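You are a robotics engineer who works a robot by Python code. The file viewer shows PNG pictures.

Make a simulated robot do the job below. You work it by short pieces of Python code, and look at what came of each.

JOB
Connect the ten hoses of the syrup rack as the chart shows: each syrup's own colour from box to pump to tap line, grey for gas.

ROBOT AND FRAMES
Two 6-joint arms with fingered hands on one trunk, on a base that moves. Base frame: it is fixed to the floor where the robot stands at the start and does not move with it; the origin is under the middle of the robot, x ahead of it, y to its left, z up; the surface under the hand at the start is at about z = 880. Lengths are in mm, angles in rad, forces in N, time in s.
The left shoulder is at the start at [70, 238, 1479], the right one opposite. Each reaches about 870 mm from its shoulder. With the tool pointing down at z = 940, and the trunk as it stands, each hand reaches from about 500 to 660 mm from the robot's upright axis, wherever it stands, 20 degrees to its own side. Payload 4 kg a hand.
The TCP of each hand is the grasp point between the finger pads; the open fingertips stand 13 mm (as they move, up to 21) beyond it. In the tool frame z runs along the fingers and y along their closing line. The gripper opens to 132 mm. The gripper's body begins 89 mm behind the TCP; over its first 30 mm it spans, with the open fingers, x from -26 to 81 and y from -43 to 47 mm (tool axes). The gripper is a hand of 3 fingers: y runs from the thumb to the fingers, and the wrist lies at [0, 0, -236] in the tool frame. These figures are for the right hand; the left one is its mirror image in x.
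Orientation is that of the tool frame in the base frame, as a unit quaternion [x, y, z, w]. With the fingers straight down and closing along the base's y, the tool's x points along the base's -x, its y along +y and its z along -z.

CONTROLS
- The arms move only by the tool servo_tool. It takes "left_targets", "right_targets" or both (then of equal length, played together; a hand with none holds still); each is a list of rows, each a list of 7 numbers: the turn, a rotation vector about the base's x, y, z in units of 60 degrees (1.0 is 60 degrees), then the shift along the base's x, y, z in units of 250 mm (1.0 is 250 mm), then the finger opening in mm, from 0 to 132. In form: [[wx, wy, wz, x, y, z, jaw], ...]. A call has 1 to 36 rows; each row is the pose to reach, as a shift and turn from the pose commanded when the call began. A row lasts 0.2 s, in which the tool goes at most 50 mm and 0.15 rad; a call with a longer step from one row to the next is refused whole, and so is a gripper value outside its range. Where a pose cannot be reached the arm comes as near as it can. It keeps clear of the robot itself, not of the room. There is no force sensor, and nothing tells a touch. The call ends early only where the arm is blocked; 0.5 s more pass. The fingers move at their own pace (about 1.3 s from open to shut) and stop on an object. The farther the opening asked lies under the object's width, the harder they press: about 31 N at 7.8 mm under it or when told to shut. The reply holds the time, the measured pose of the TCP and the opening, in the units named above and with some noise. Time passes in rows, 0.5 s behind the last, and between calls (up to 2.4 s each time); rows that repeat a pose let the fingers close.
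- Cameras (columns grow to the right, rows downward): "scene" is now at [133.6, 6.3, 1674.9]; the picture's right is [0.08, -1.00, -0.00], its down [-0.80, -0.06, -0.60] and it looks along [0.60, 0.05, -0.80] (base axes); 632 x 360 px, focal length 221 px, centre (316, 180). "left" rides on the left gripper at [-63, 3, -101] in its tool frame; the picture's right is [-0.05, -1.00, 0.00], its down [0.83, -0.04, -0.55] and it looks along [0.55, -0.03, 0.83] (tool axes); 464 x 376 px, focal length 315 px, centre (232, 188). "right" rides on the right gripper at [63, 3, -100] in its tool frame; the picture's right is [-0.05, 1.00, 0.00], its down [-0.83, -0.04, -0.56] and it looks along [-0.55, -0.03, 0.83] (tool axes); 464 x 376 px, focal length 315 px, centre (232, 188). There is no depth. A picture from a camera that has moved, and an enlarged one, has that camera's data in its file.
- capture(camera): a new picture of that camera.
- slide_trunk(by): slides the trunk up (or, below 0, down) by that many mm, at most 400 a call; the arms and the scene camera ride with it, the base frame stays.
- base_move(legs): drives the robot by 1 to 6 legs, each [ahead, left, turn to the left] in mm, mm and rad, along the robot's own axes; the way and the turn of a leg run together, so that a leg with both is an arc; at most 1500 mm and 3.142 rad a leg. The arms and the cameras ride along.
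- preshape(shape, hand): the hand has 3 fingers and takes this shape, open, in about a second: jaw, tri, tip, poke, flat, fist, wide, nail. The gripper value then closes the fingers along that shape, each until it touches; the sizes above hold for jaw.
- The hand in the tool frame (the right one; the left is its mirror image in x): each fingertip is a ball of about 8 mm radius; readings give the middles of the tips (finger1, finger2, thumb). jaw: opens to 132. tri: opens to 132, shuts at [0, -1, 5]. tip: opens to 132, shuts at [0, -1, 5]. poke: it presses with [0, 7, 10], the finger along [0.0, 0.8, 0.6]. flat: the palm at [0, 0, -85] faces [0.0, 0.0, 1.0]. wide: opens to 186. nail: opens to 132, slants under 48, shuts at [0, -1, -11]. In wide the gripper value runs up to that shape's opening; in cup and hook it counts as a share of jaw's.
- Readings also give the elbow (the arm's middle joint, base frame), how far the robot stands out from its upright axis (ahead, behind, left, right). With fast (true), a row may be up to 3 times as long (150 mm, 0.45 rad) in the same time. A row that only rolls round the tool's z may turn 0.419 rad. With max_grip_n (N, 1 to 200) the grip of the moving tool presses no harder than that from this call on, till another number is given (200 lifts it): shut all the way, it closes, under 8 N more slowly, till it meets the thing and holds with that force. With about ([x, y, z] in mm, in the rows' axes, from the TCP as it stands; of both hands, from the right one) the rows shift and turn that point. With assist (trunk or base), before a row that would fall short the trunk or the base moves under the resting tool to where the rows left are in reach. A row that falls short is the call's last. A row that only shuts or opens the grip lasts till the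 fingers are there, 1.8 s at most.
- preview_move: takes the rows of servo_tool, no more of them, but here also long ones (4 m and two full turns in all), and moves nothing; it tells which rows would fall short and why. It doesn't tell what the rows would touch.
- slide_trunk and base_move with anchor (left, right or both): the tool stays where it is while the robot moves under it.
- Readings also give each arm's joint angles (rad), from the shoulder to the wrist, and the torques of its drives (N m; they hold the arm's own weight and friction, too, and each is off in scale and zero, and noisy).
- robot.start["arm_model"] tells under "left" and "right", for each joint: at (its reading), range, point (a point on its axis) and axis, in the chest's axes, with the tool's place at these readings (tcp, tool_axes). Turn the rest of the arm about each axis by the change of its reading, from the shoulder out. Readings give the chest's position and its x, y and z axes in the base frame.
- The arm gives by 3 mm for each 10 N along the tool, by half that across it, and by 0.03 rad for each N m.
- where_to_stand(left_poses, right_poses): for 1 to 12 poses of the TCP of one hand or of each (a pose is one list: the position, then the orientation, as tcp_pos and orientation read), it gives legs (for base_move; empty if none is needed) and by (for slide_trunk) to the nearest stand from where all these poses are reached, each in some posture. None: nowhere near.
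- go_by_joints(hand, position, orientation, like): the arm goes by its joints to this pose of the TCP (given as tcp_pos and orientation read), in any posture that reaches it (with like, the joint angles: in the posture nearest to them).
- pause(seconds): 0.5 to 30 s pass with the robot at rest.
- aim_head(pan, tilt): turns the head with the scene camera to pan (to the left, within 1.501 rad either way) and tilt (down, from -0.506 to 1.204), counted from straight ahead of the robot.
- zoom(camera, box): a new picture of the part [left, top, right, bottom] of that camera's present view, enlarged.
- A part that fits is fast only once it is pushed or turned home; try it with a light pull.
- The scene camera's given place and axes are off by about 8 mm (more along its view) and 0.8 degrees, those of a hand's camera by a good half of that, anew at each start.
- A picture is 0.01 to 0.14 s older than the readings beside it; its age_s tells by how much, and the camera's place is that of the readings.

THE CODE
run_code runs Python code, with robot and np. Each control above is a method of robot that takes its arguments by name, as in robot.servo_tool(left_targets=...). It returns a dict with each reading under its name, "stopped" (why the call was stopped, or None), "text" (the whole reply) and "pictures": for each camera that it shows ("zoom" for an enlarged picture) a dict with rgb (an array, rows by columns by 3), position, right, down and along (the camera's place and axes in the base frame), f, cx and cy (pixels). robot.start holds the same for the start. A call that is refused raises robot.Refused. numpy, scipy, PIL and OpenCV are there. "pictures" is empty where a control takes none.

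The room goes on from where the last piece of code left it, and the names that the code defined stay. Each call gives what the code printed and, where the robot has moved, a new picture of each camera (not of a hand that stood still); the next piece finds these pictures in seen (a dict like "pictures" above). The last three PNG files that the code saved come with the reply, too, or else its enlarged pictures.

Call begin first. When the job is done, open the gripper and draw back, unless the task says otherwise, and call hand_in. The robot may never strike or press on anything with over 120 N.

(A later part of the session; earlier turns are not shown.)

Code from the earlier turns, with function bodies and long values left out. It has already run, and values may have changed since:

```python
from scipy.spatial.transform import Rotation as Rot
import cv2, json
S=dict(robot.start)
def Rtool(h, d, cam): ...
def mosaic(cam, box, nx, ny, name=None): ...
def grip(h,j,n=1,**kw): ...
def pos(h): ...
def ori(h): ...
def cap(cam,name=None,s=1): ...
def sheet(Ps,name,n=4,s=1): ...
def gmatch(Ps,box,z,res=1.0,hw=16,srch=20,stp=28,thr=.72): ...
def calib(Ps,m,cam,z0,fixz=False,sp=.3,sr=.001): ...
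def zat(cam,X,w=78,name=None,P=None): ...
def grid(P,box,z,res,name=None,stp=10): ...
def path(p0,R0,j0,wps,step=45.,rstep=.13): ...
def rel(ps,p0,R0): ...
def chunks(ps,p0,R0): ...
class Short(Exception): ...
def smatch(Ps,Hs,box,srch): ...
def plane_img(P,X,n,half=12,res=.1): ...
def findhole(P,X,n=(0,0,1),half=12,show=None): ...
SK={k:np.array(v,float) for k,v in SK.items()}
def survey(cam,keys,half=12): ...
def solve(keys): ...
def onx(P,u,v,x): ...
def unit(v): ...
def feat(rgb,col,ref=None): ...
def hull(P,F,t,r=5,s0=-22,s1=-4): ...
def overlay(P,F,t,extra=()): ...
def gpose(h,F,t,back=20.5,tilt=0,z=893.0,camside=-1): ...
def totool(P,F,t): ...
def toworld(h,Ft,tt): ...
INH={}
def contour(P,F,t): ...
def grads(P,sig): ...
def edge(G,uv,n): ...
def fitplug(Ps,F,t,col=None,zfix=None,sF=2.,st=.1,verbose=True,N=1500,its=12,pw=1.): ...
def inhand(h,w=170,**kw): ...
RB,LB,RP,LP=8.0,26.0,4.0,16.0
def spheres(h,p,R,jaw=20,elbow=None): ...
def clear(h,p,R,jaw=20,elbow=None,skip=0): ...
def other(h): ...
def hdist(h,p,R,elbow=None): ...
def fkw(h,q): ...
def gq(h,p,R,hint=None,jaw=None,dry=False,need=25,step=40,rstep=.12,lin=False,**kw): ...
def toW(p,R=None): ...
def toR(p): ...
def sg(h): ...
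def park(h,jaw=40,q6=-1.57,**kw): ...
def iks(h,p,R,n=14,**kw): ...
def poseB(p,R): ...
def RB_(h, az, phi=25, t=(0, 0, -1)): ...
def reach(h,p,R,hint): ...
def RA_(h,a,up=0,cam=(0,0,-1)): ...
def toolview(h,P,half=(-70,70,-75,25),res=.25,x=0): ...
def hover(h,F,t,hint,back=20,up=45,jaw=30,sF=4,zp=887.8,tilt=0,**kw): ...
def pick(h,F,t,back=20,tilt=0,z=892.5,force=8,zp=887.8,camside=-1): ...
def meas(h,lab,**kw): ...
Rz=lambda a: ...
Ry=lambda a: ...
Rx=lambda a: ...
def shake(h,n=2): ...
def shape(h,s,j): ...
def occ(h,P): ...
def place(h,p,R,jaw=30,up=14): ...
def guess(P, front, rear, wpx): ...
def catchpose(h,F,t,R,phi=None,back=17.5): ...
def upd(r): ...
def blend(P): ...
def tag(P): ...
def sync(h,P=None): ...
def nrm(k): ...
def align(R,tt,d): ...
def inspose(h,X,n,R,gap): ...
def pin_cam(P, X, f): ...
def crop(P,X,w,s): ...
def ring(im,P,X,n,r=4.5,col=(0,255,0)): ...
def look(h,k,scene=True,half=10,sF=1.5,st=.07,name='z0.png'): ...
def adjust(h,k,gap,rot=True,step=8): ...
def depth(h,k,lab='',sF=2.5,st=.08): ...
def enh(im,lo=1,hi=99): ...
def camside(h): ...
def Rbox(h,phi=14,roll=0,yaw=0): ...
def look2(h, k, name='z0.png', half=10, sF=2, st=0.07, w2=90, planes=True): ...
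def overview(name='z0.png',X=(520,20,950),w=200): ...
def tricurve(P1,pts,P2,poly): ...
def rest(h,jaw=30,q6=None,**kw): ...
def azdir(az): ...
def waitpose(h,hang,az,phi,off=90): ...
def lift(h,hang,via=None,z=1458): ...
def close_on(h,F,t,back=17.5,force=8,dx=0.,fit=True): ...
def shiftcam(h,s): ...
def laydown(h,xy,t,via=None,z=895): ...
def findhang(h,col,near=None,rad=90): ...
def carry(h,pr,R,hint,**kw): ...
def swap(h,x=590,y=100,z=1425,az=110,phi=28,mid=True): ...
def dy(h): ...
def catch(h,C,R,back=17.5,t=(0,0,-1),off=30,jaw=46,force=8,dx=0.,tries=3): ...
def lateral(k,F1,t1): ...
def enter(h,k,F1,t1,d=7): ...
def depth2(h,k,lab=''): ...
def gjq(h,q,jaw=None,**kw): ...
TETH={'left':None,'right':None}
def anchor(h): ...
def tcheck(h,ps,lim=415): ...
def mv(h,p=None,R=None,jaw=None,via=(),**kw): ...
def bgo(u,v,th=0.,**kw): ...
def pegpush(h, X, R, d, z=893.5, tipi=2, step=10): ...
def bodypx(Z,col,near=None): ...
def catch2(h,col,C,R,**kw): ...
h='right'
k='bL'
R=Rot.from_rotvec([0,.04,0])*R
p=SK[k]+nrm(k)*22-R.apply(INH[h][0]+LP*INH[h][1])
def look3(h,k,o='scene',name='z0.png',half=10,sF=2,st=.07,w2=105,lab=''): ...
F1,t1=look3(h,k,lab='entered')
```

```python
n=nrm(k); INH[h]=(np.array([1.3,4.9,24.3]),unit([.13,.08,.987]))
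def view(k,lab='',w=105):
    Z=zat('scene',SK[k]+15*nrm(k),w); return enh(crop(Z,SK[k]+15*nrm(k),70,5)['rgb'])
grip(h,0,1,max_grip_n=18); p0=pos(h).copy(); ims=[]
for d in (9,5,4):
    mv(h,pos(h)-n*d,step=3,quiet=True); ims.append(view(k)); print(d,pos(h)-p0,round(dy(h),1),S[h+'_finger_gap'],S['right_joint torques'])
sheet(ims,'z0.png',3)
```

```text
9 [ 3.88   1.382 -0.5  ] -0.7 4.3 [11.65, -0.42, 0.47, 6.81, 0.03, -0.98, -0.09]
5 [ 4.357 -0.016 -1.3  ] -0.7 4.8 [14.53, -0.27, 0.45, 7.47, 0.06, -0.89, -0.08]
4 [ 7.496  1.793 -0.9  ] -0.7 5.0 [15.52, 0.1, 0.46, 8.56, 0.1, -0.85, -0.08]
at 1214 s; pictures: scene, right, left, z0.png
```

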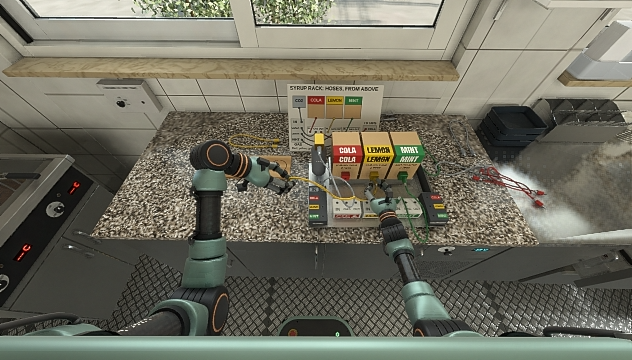

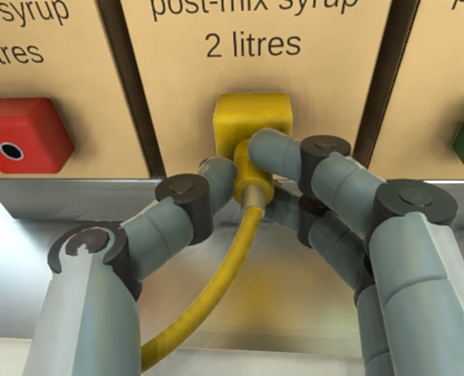

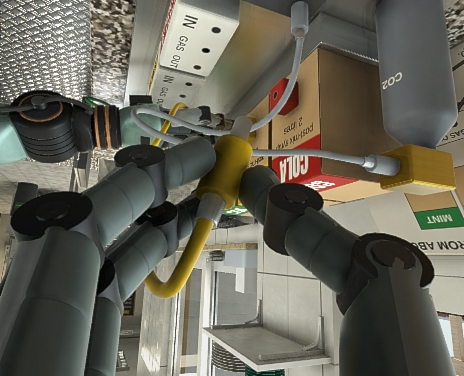

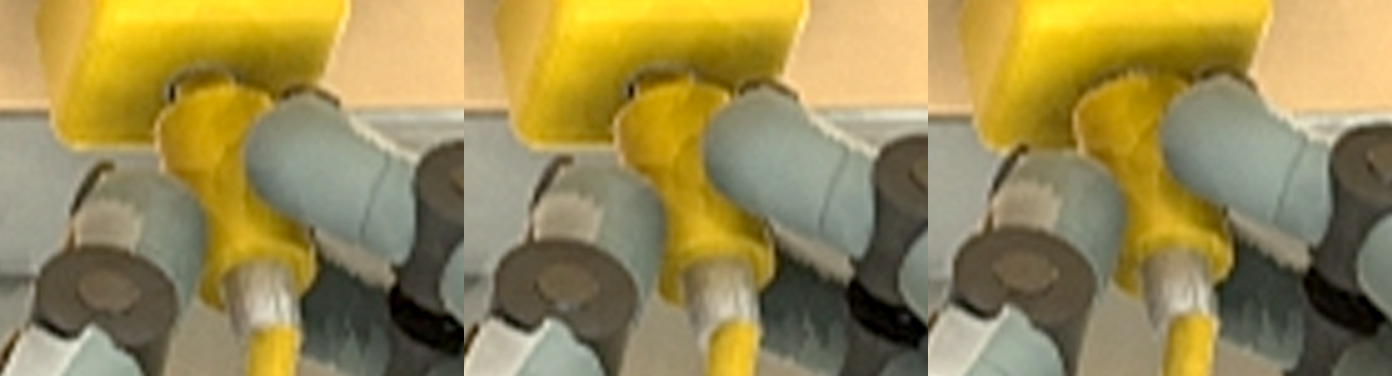

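```python
ims=[]
for d in (4,3):
    mv(h,pos(h)-n*d,step=3,quiet=True); ims.append(view(k)); print(d,pos(h)-p0,round(dy(h),1),S[h+'_finger_gap'],S['right_joint torques'])
ims.append(depth(h,k)); print(dy('left'))
sheet(ims,'z0.png',3)
```

```text
4 [11.294  1.465  0.   ] -0.7 5.0 [15.8, -0.12, 0.48, 8.16, 0.09, -1.16, -0.09]
3 [11.656  1.202 -0.1  ] 0.3 5.0 [17.59, 1.13, 0.45, 8.69, 0.12, -1.09, -0.08]
 front face above socket 0.4 lateral [ 0.009 -1.018  1.136] tilt [-0.002  0.026 -0.061] in hand [ 0.996  4.294 21.242] score 18.3 5.0 [[11.7, 10.1, 5.1], [-11.8, 9.8, 4.7], [0.1, -10.2, 3.9]] tcp [572.26   21.365 972.409]
4.300000000000001
at 1222 s; pictures: scene, right, z0.png
```

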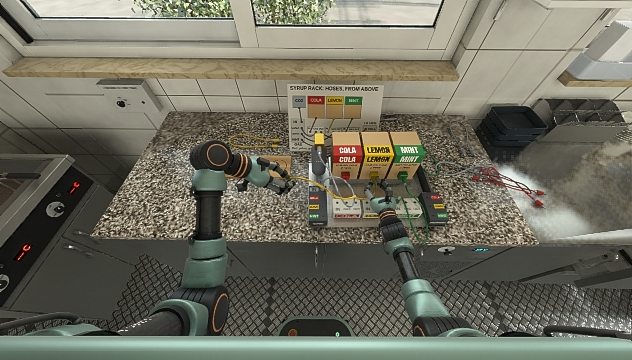

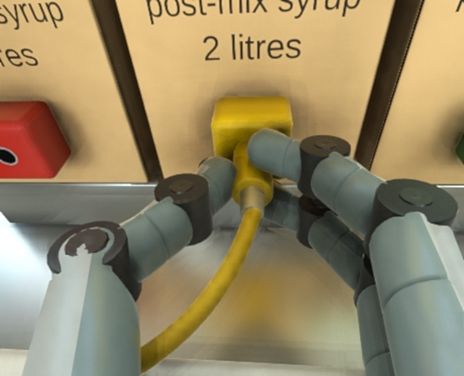

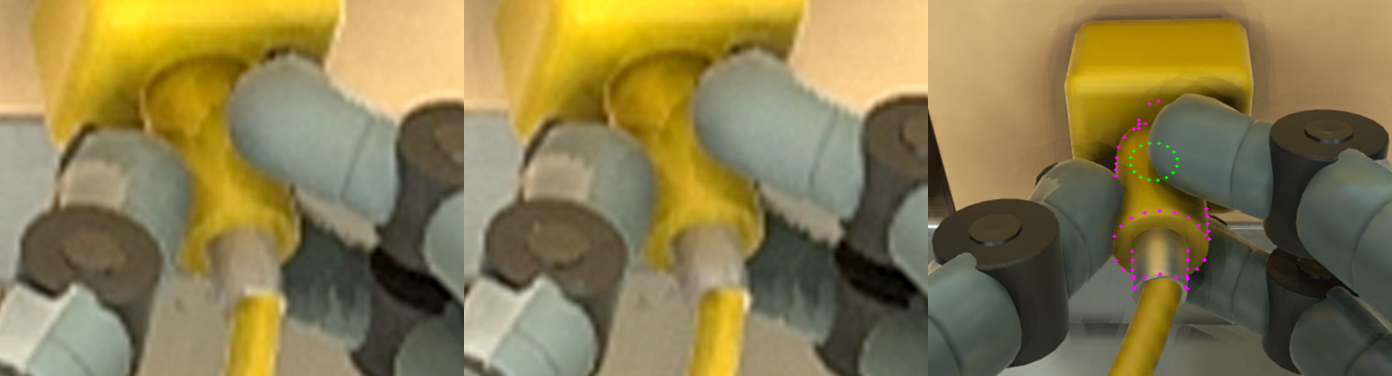

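```python
mv(h,pos(h)+n*17,step=6,quiet=True); a=view(k); print(pos(h)-p0,S['right_joint torques'])
grip(h,34,1,max_grip_n=10); TETH['right']=None; TETH['left']=SK['bL']+30*n
try: mv(h,pos(h)+[-40,-25,130],via=[(pos(h)+[-8,0,35],None,None)],step=25)
except Short as e: print(e)
print(dy('left'),S['clock'])
sheet([a,view(k),meas('left','l')],'z0.png',3)
```

```text
[10.965  1.317 -0.8  ] [7.7, 0.63, 0.46, 7.42, -0.13, -1.49, -0.03]
right [ 527.985   -4.788 1104.9  ] q [-0.215  0.159  0.     1.817  0.412 -0.199  1.309] gap 34.3
4.300000000000001 1230.3
l 1230.3 5.7 [[-12.0, 13.5, 5.6], [12.3, 9.2, 5.2], [0.5, -11.4, 3.8]]
left in hand [-13.116  -3.358  19.079] [-0.508 -0.301  0.807] world [ 466.328  328.274 1119.001] [ 0.349 -0.081 -0.934] score 25.2
at 1230 s; pictures: scene, right, left, z0.png
```

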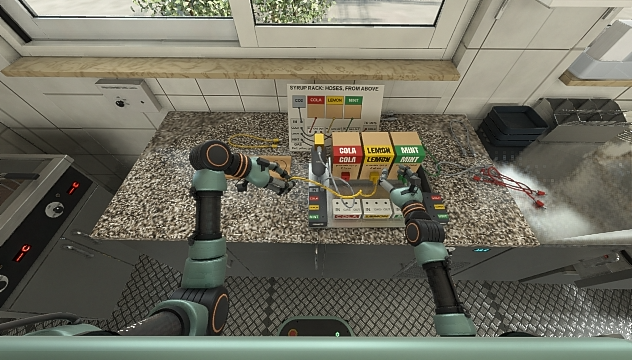

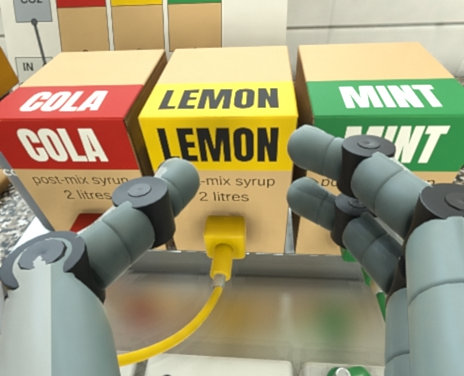

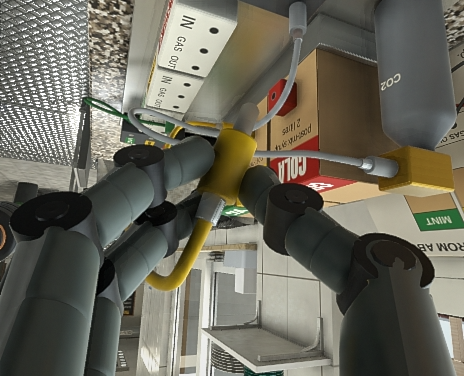

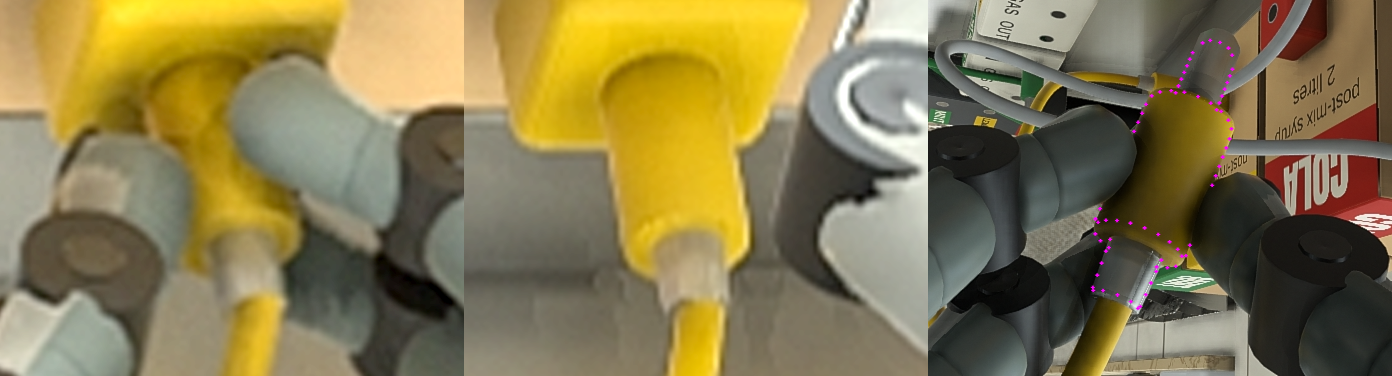

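```python
h='left';k='Lin'
bgo(-40,-60,0)
print(pos(h),dy(h)); im=meas(h,'l')
overview('z0.png',(500,60,1020),200); sheet([im],'z1.png',1)
```

```text
base [-41.863 -61.459  -0.005] 
[ 476.985   14.045 1140.6  ] 4.300000000000001
l 1232.9 5.7 [[-12.0, 13.5, 5.6], [12.3, 9.2, 5.2], [0.5, -11.4, 3.8]]
left in hand [-14.294  -3.922  18.371] [-0.616 -0.327  0.717] world [ 481.235   13.573 1117.541] [ 0.327  0.063 -0.943] score 35.2
at 1233 s; pictures: scene, right, left, z0.png, z1.png
```

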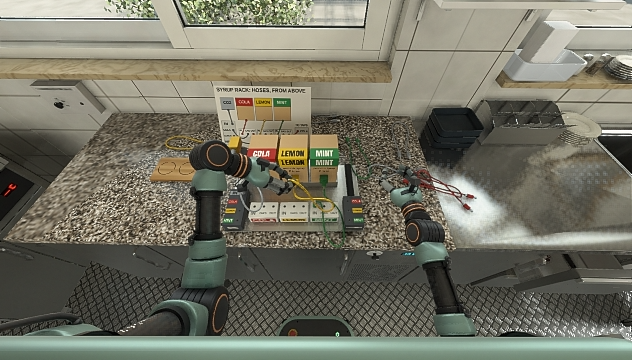

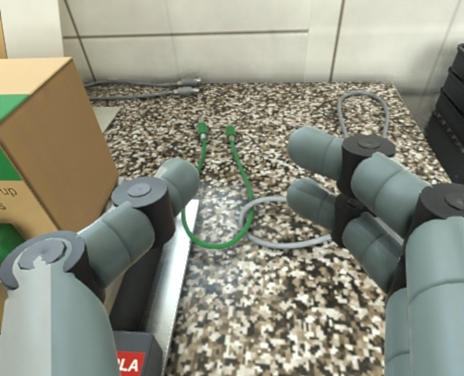

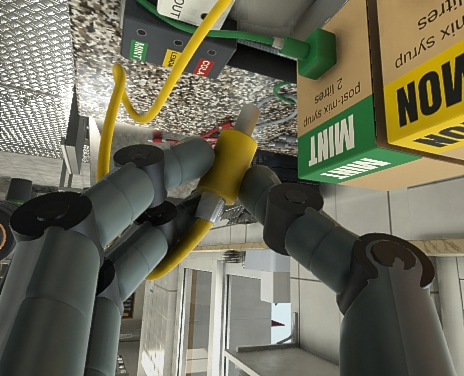

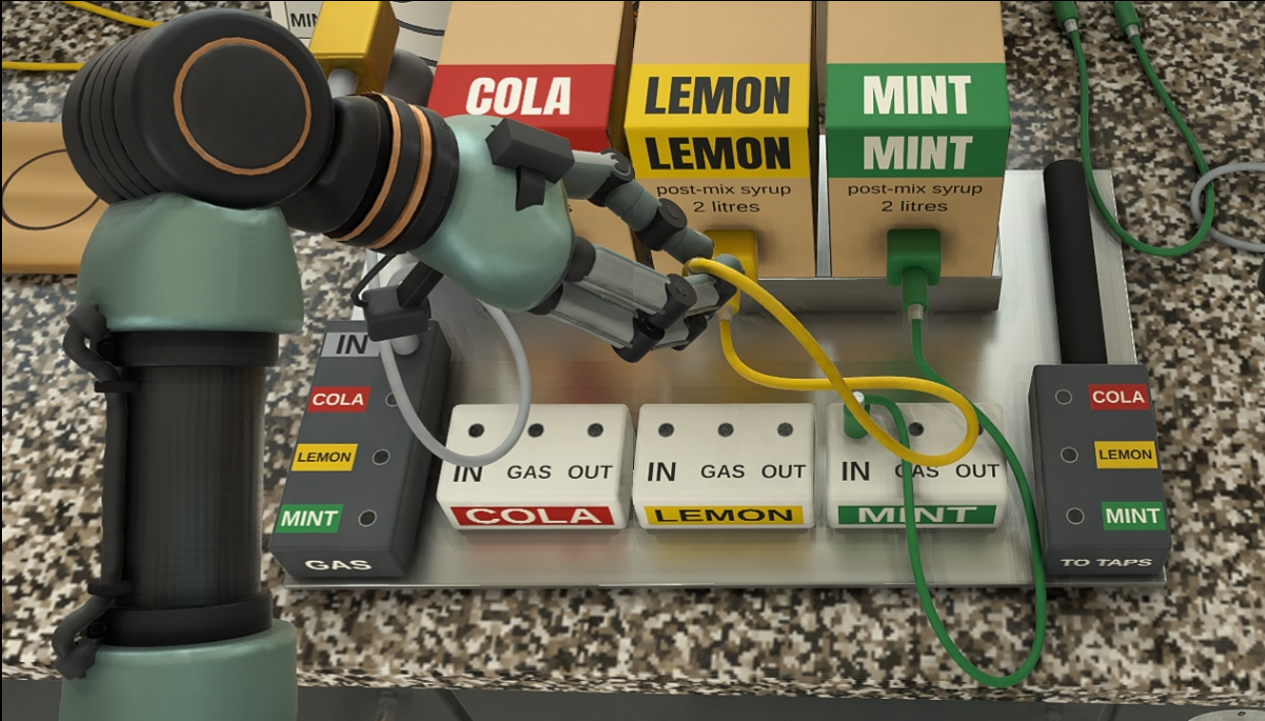

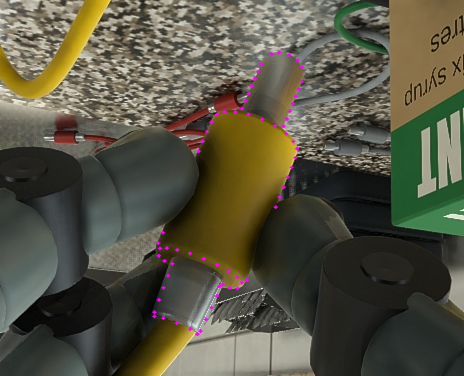

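```python
def azof(h,R):
    d=-R.apply([0,0,1]); return np.degrees(np.arctan2(d[1],d[0]))
R=align(ori(h),INH[h][1],[0,0,-1]); print(azof(h,R))
R=Rot.from_euler('z',150-azof(h,R),degrees=True)*R
mv(h,pos(h)+[0,110,0],step=30,quiet=True)
bgo(-50,-135,0)
p,R=inspose(h,SK[k],nrm(k),R,75); print(p,clear(h,p,R,6),clear(h,p-[0,0,91],R,6))
gq(h,p,R,hint=[.1,0,0,1.6,0,-1,-1.9],lin=True,step=20,rstep=.08)
print(pos(h),dy(h)); im=meas(h,'l')
overview('z0.png',(500,60,1020),200); sheet([im],'z1.png',1)
```

```text
89.8460907546506
base [ -44.977 -130.687    0.001] 
[ 502.9     60.239 1047.952] (93.0, 'spouts', 8) (7.6, 'pumps', 0)
left [ 502.723   63.894 1047.5  ] q [-0.023  0.155  0.     1.861  0.527 -1.143 -1.599] gap 5.7
[ 502.723   63.894 1047.5  ] 4.300000000000001
l 1240.0 5.7 [[-12.0, 13.5, 5.6], [12.3, 9.2, 5.2], [0.5, -11.4, 3.8]]
left in hand [-14.899  -3.986  17.952] [-0.612 -0.339  0.715] world [ 502.579   60.244 1023.699] [ 0.007  0.01  -1.   ] score 41.0
at 1240 s; pictures: scene, right, left, z0.png, z1.png
```

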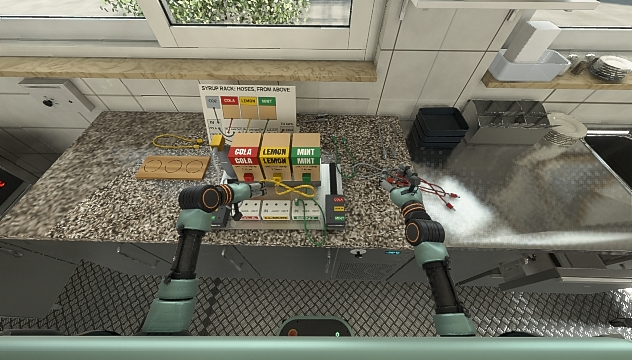

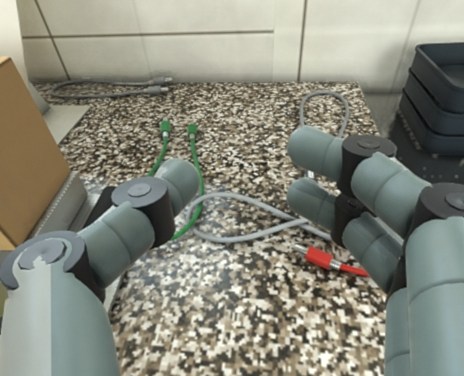

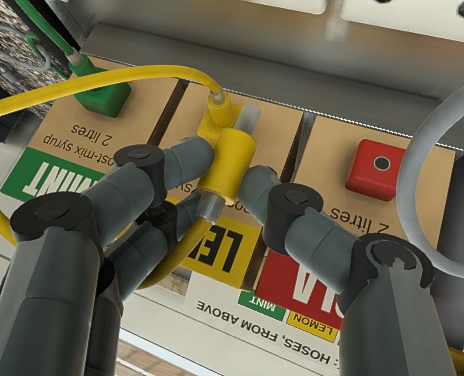

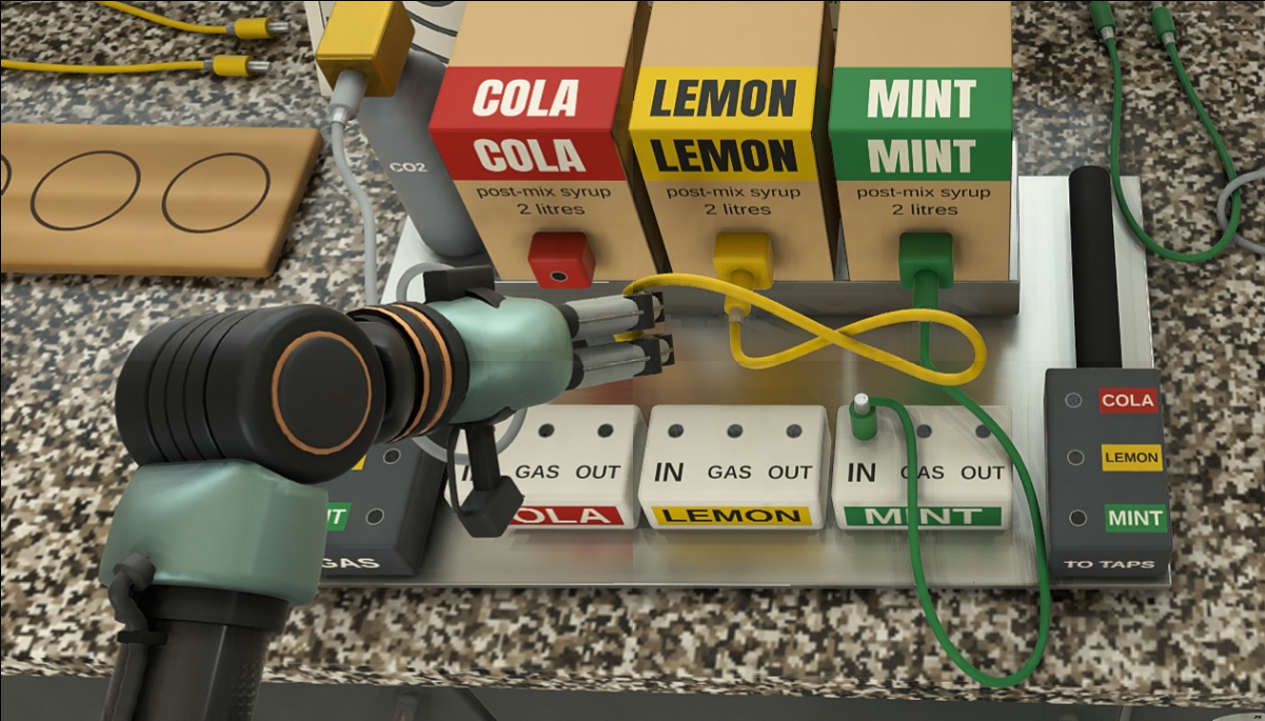

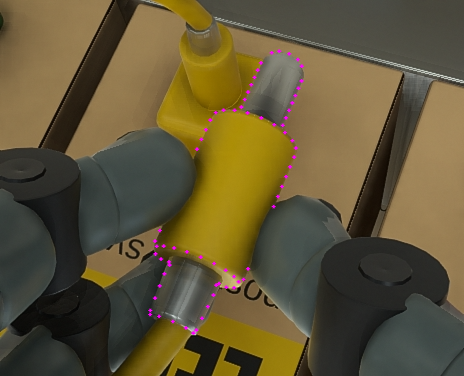

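```python
R=Rot.from_euler('z',18,degrees=True)*ori(h)
p,R=inspose(h,SK[k],nrm(k),R,15)
mv(h,p,R,via=[(p+[0,0,50],R,None)],step=15)
Ro=Rtool('right',[.25,.96,-.1],[0,0,1]); po=np.array([420,-150,1030.])
print(reach('right',po,Ro,[.1,.3,0,1.7,1.3,-1.3,.5]))
gq('right',po,Ro,hint=[.1,.3,0,1.7,1.3,-1.3,.5],jaw=70,lin=True)
F1,t1=look3(h,k,o='right',w2=80); print(dy(h),S['clock'])
```

```text
left [502.526  60.278 988.7  ] q [-0.096 -0.035  0.     1.758  0.171 -0.908 -1.365] gap 5.7
('OK', array([ 0.024,  0.022,  0.   ,  1.292,  1.558, -1.3  , -0.237]))
right [ 421.065 -150.099 1031.2  ] q [ 0.014  0.021  0.     1.314  1.553 -1.299 -0.227] gap 69.5
 hole (array([ 0.645, -2.038,  0.   ]), np.float64(4.5), 72) 
 hole (array([0.34 , 2.515, 0.   ]), np.float64(4.37), 72) 
 left in hand [-14.027  -4.116  19.734] [-0.608 -0.343  0.716] score 60.7 | tip-hole [ 1.745  3.003 13.886] tilt [0.006 0.008 0.   ]
4.300000000000001 1246.4
at 1246 s; pictures: scene, right, left, z0.png
```

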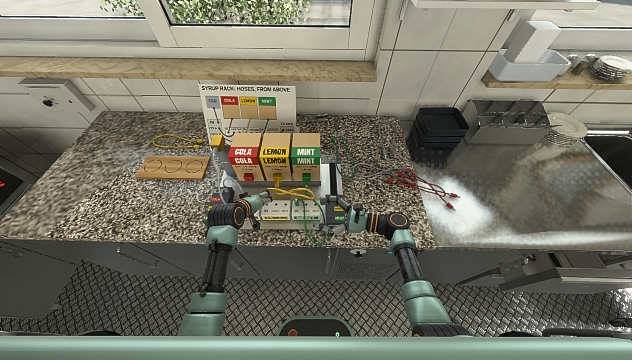

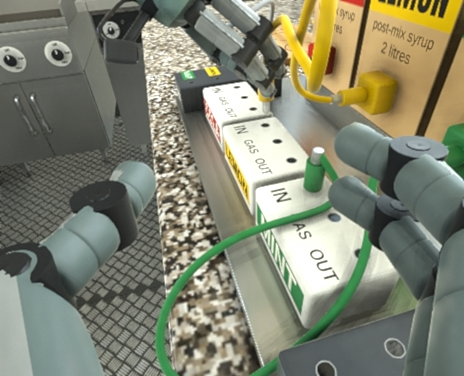

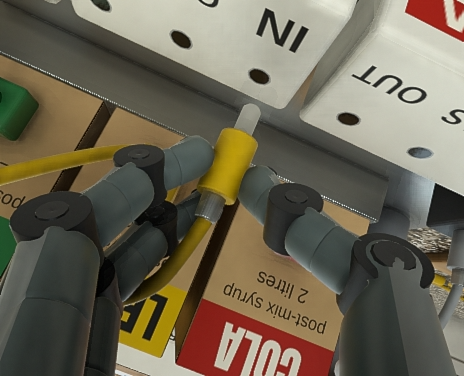

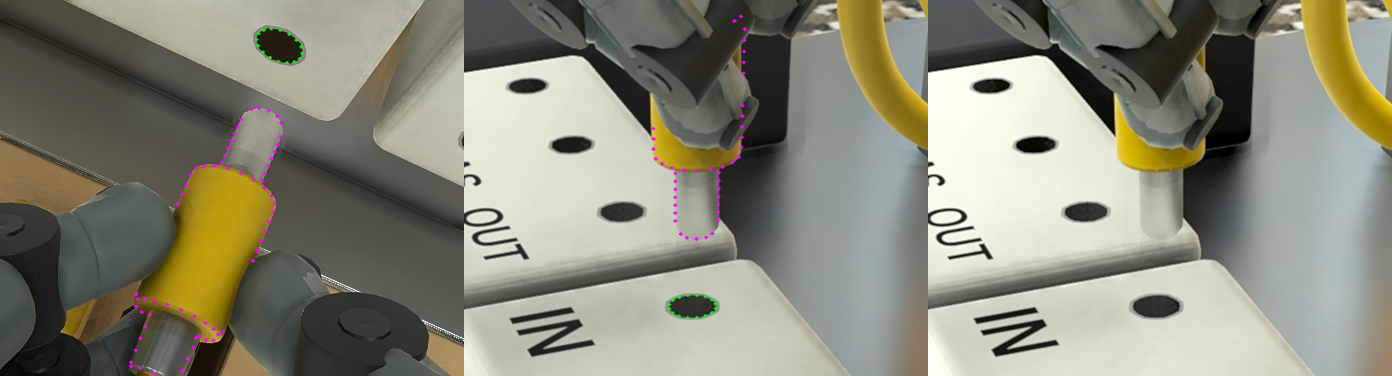

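```python
adjust(h,k,5,rot=False)
F1,t1=look3(h,k,o='right',w2=80); lat,g=lateral(k,F1,t1); ims=look.ims[:2]
if np.linalg.norm(lat)<1.8:
    enter(h,k,F1,t1,7); ims.append(depth2(h,k,'entered'))
sheet([cv2.resize(i,(464,376)) for i in ims],'z0.png',3)
```

```text
hole (array([-1.1  , -2.627,  0.   ]), np.float64(4.43), 65) 
 hole (array([0.157, 2.501, 0.   ]), np.float64(4.36), 62) 
 left in hand [-14.146  -4.089  19.509] [-0.606 -0.344  0.717] score 57.6 | tip-hole [ 0.283 -0.658  3.873] tilt [0.007 0.009 0.   ]
entered face gap by hand 11.7, by side view 10.9 score 12.8 5.9 4.3 [500.231  57.994 968.832] [5.96, -0.95, 0.11, 4.92, 0.07, 0.29, 0.0]
at 1249 s; pictures: scene, left, z0.png
```

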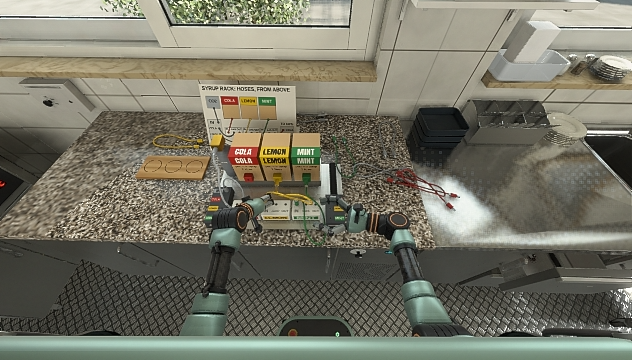

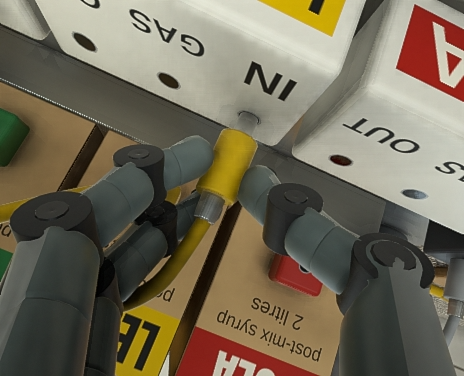

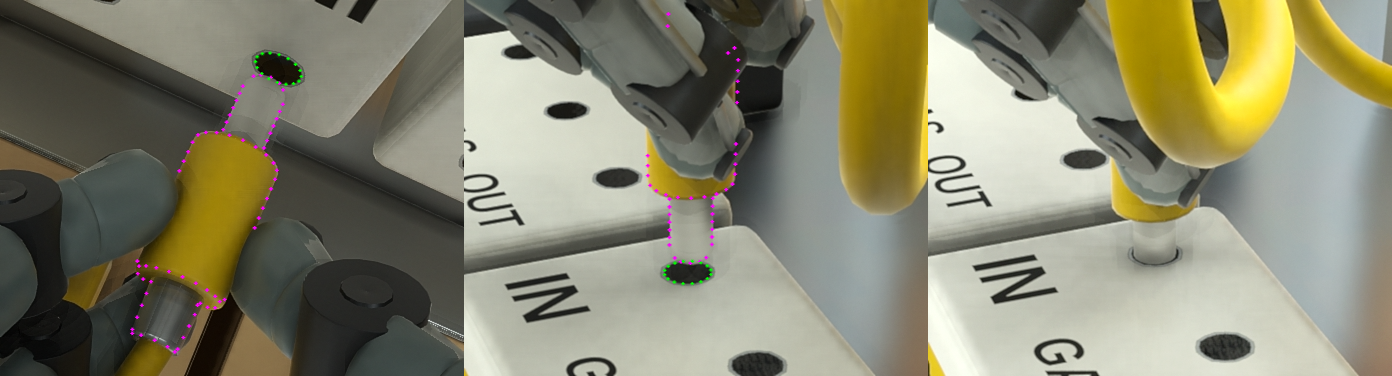

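```python
n=nrm(k); ims=[]
mv(h,pos(h)-n*7,step=3,quiet=True); ims.append(depth2(h,k,'7'))
grip(h,0,1,max_grip_n=16)
for d in (5,4):
    mv(h,pos(h)-n*d,step=3,quiet=True); ims.append(depth2(h,k,str(d)))
sheet(ims,'z0.png',3)
```

```text
7 face gap by hand 6.7, by side view 5.3 score 13.9 5.1 4.3 [500.469  58.019 963.782] [4.97, -0.81, 0.18, 3.86, 0.11, -0.04, 0.02]
5 face gap by hand 4.6, by side view 4.4 score 10.8 6.5 5.4 [502.166  58.394 961.692] [2.66, -0.66, 0.0, 2.01, -0.05, -0.82, -0.02]
4 face gap by hand 3.6, by side view 2.5 score 7.7 6.9 5.4 [502.093  57.948 960.693] [0.84, -1.29, 0.1, 0.53, 0.0, -1.46, -0.03]
at 1252 s; pictures: scene, left, z0.png
```

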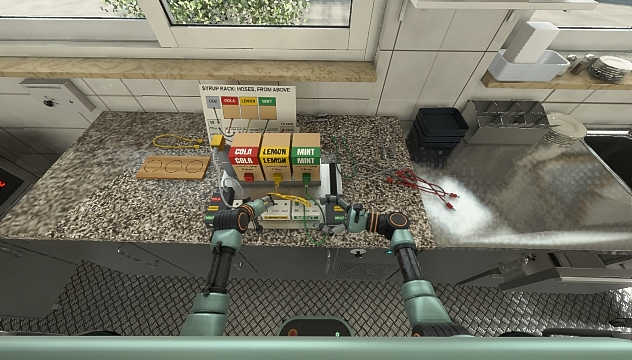

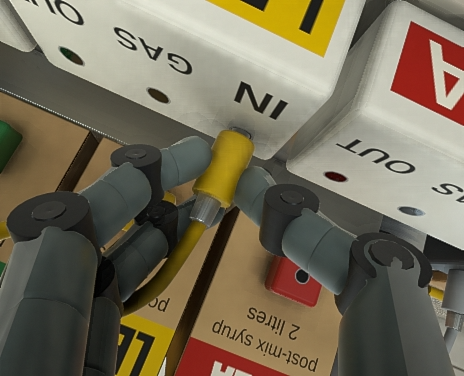

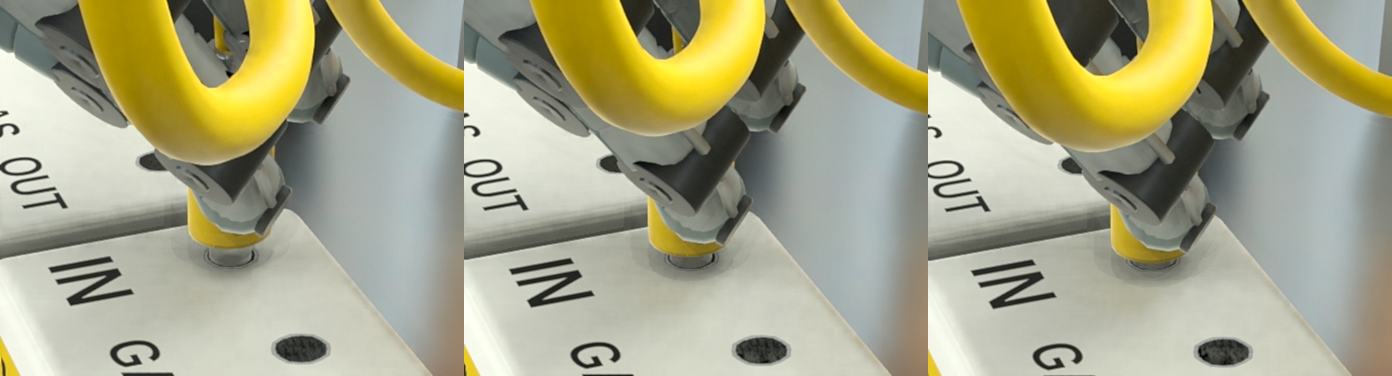

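```python
ims=[]
for d in (4,3,3):
    mv(h,pos(h)-n*d,step=3,quiet=True); ims.append(depth2(h,k,str(d)))
sheet(ims,'z0.png',3)
```

```text
4 face gap by hand -0.8, by side view -1.1 score 8.9 6.8 5.4 [501.045  58.794 956.298] [1.04, -1.55, 0.15, 0.93, 0.06, -1.09, -0.05]
3 face gap by hand -0.4, by side view -0.7 score 7.4 7.1 6.0 [501.886  58.919 956.648] [-0.59, -1.36, 0.1, -0.51, 0.03, -1.79, -0.02]
3 face gap by hand -2.3, by side view 0.0 score 6.0 7.8 6.8 [502.84   59.418 954.785] [-1.55, -0.78, 0.15, -2.07, -0.29, -2.29, -0.07]
at 1254 s; pictures: scene, left, z0.png
```

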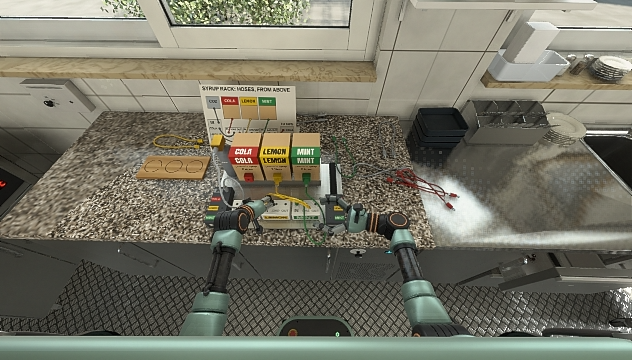

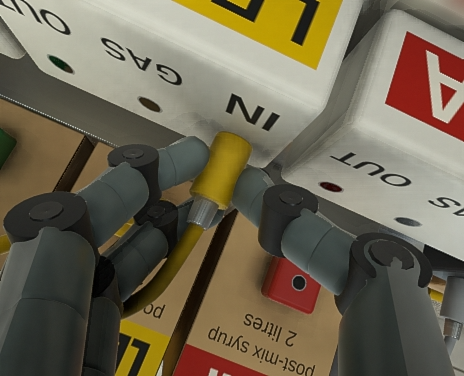

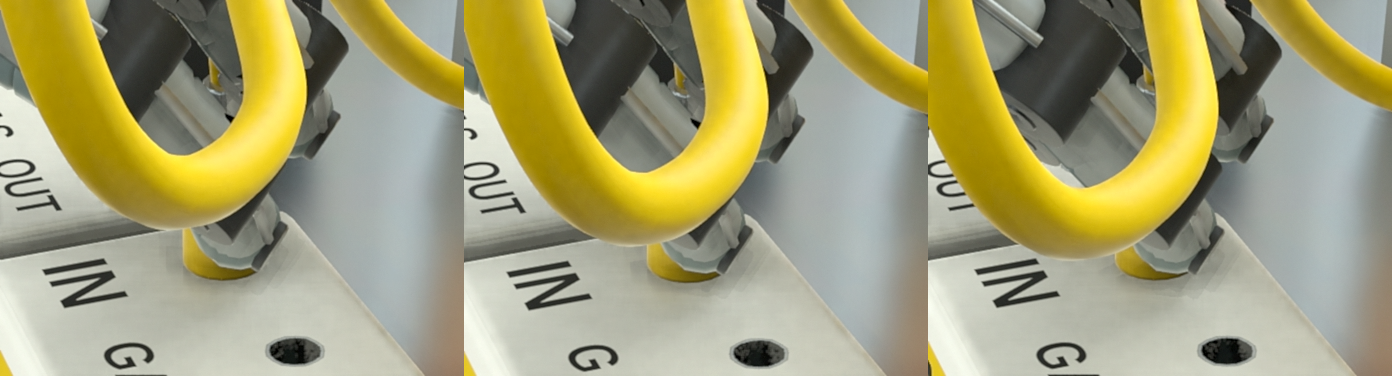

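```python
ims=[]
mv(h,pos(h)+n*15,step=5,quiet=True); ims.append(depth2(h,k,'pull'))
grip(h,30,1,max_grip_n=10); TETH[h]=None
d=-ori(h).apply([0,0,1])
mv(h,pos(h)+[-75,10,30],via=[(pos(h)+[-30,4,5],None,None)],step=15)
ims.append(zat('right',SK[k]+[0,0,15],80)['rgb']); ims.append(zat('left',SK[k]+[0,0,15],120)['rgb'])
sheet(ims,'z0.png',3)
mv(h,pos(h)+[-20,40,120],step=30,quiet=True); rest('left',quiet=True)
mv('right',pos('right')+[0,-60,100],step=30,quiet=True); rest('right',quiet=True)
overview('z1.png',(500,20,980),190);
```

```text
pull face gap by hand -0.9, by side view -0.7 score 11.7 7.1 6.9 [502.063  59.028 956.263] [6.39, -2.08, 0.18, 6.81, 0.39, 0.61, 0.03]
left [425.06   69.324 988.9  ] q [-0.335 -0.009  0.     1.969  0.199 -0.88  -1.367] gap 31.7
at 1268 s; pictures: scene, right, left, z0.png, z1.png
```

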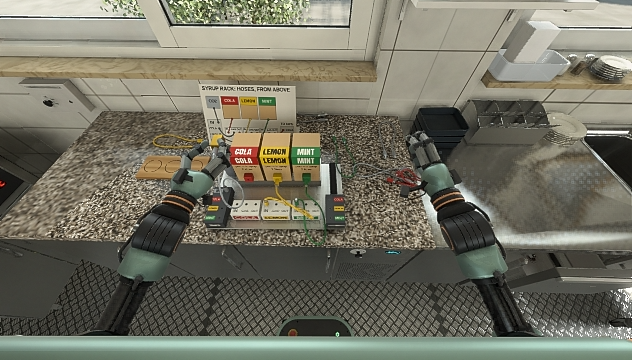

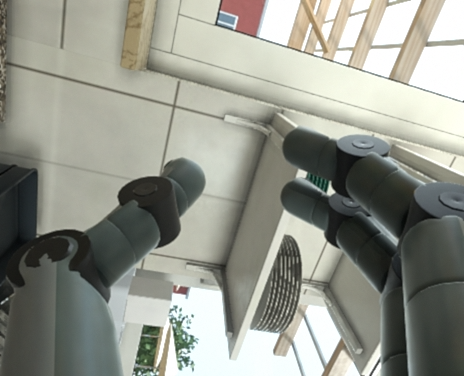

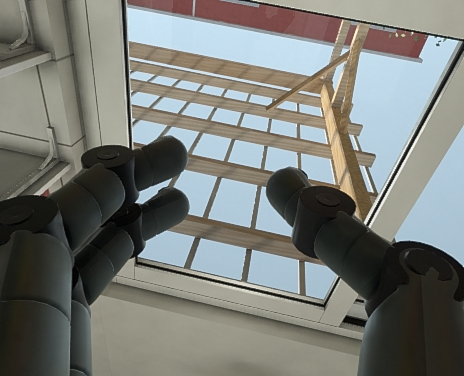

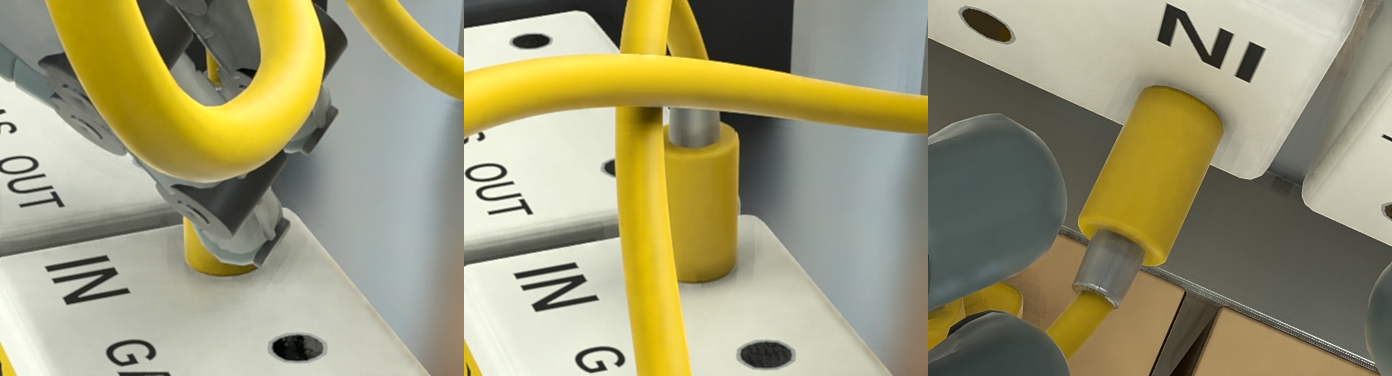

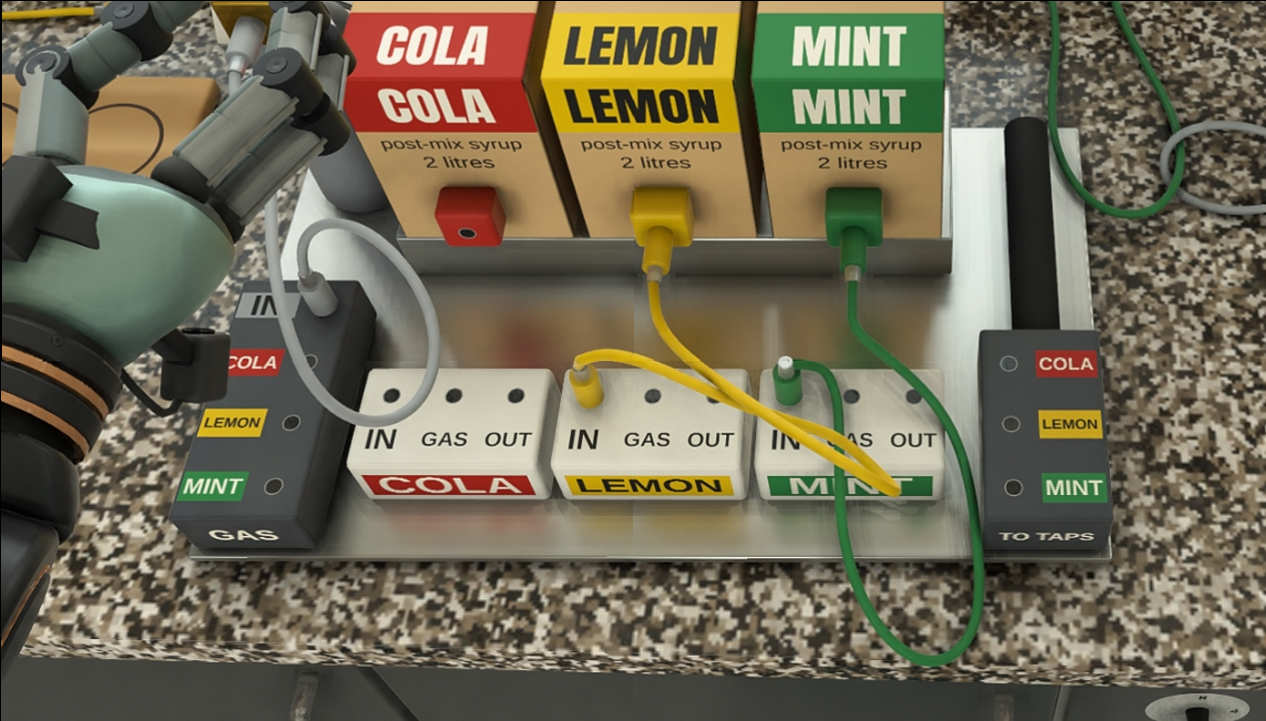

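```python
Pa=overview(None,(500,60,1000),190)
bgo(0,-20+120,0); Pb=overview(None,(500,60,1000),190)
bgo(30,-520,0)
P=cap('scene')
M=mosaic('scene',[230,130,410,240],3,3)
grid(M,[450,950,-800,-180],884,.55,'z0.png',50)
sheet([Pa,Pb],'z1.png',1,.8)
```

```text
base [-2.217 96.88   0.006] 
base [  30.129 -517.376    0.001] 
at 1274 s; pictures: scene, right, left, z0.png, z1.png
```

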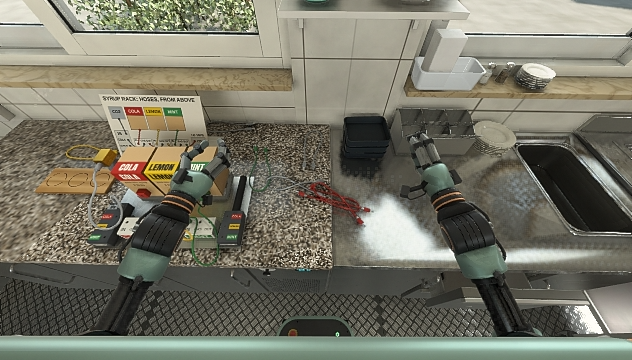

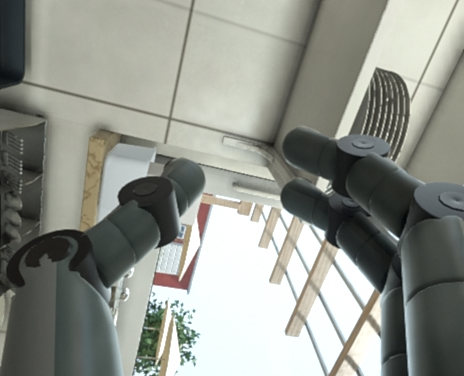

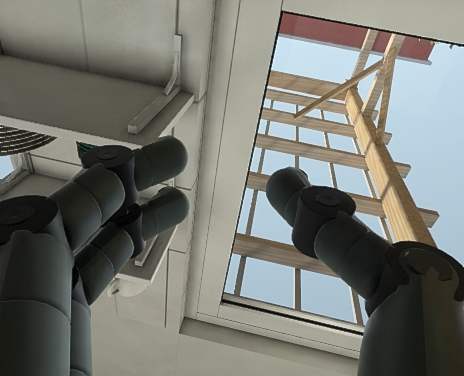

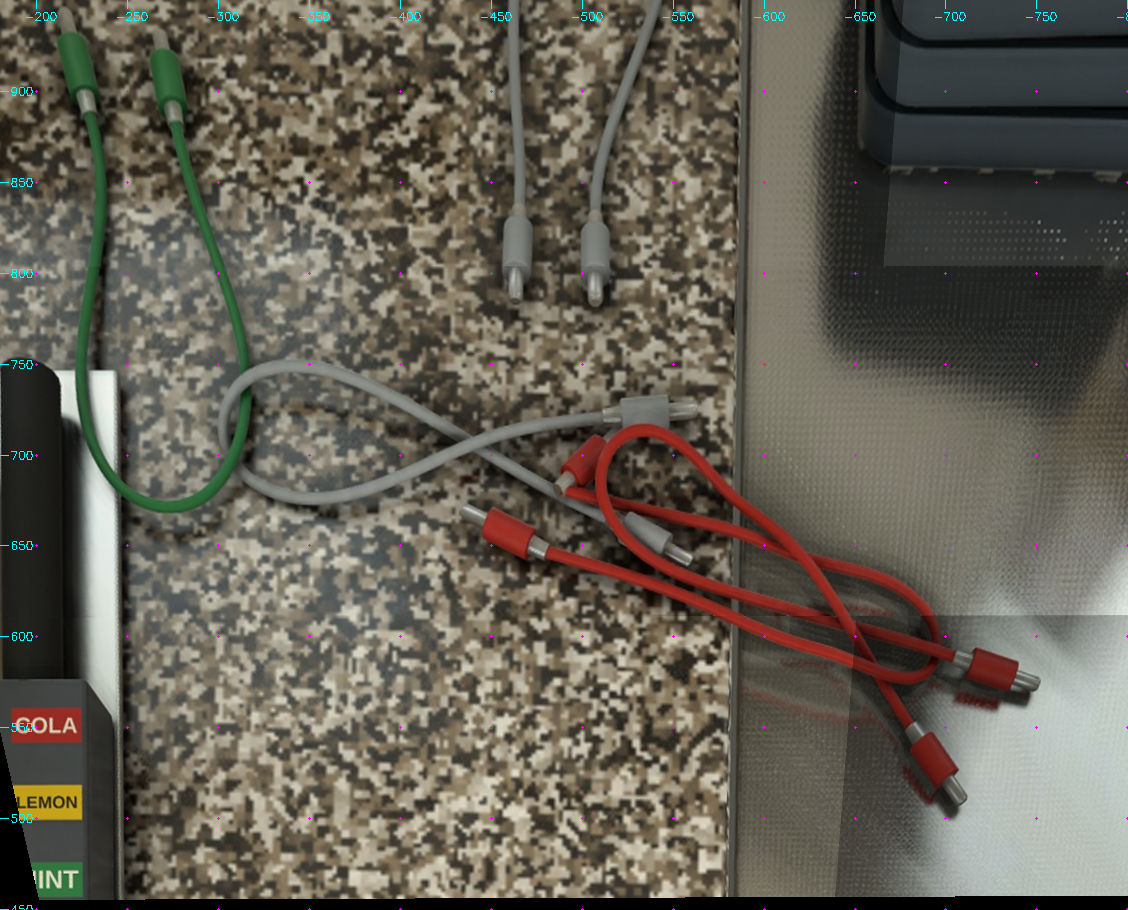

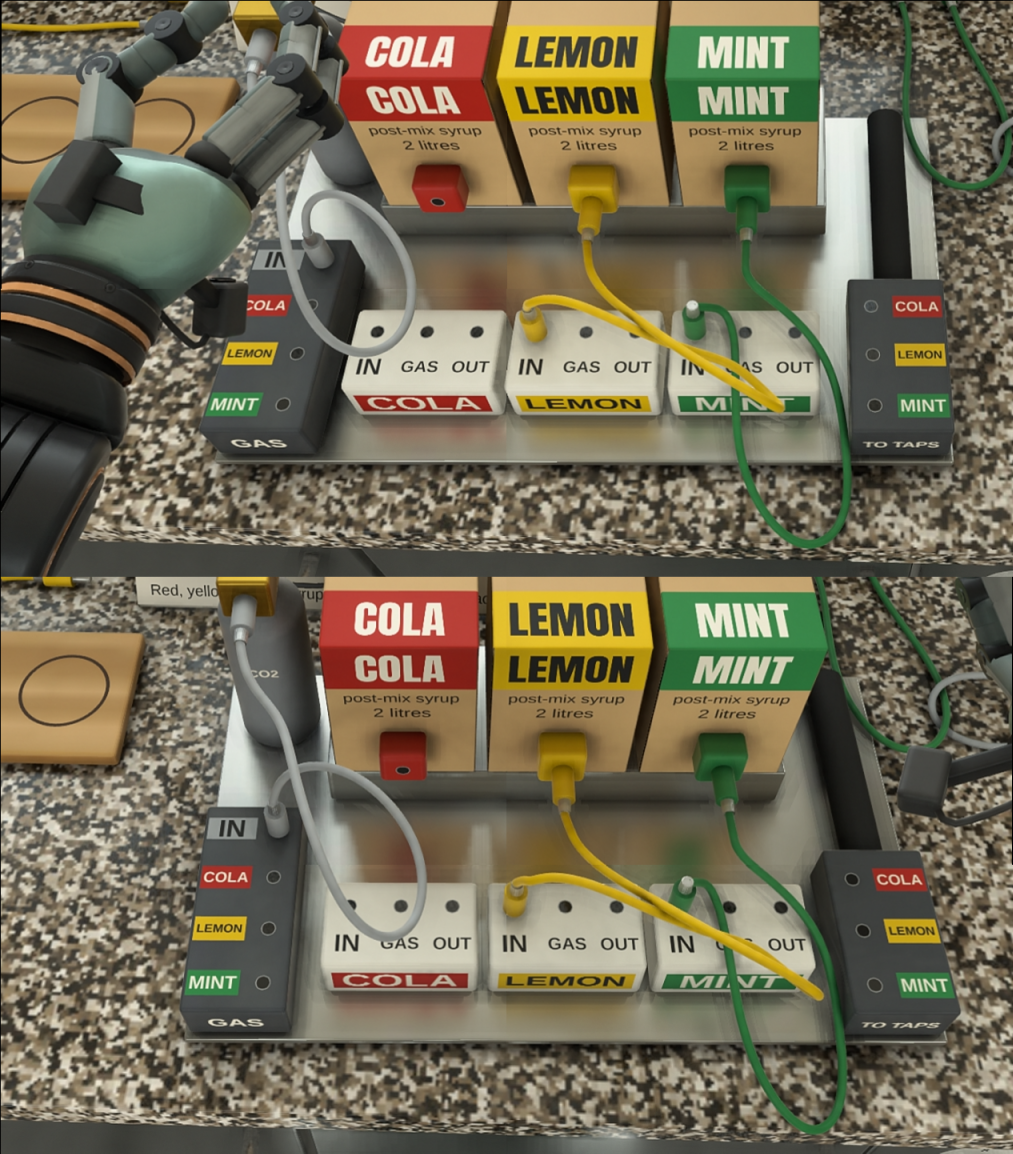

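```python
a=np.array([(305,205),(330,190),(370,207),(400,245),(412,285),(405,325),(380,350)])/.8
b=(np.array([(275,805),(290,778),(320,766),(365,779),(405,820),(422,870),(418,915),(390,938)])-[0,577])/.8
CO=tricurve(Pa,a,Pb,b)
a=np.array([(340,350),(315,330),(290,280),(280,220)])/.8
b=(np.array([(390,938),(350,918),(320,865),(300,800),(285,740),(250,680)])-[0,577])/.8
CO2=tricurve(Pa,a,Pb,b)
print('yellow')
a=np.array([(588,250),(600,285),(630,315),(680,350),(730,380),(780,408)])/.8
b=(np.array([(565,815),(580,850),(620,885),(680,920),(750,957),(820,997)])-[0,577])/.8
Y=tricurve(Pa,a,Pb,b)
```

```text
[381.25 256.25] [ 552.164  202.618 1023.034] 0.02
[412.5 237.5] [ 554.788  182.136 1035.197] 1.18
[462.5  258.75] [ 540.708  150.784 1037.346] 0.02
[500.   306.25] [ 511.107  124.775 1036.14 ] 0.06
[515.   356.25] [ 487.595  115.402 1024.322] 0.1
[506.25 406.25] [ 460.291  115.523 1020.231] 0.13
[475.  437.5] [ 443.527  128.968 1017.277] 0.0
[425.  437.5] [ 413.47   128.821 1074.14 ] 0.35
[393.75 412.5 ] [ 435.497  154.716 1057.637] 0.1
[362.5 350. ] [ 463.036  172.565 1070.33 ] 0.07
[350. 275.] [ 502.247  186.551 1077.498] 0.13
yellow
[735.  312.5] [550.537  15.444 970.403] 0.02
[750.   356.25] [515.671   1.709 979.334] 0.06
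[787.5  393.75] [486.427 -23.197 988.856] 0.02
[850.  437.5] [ 449.604  -61.364 1008.372] 0.05
[912.5 475. ] [ 425.923  -94.931 1013.261] 0.01
[975. 510.] [ 412.405 -126.421 1001.617] 0.04
at 1274 s; pictures: none, as the robot has not moved
```

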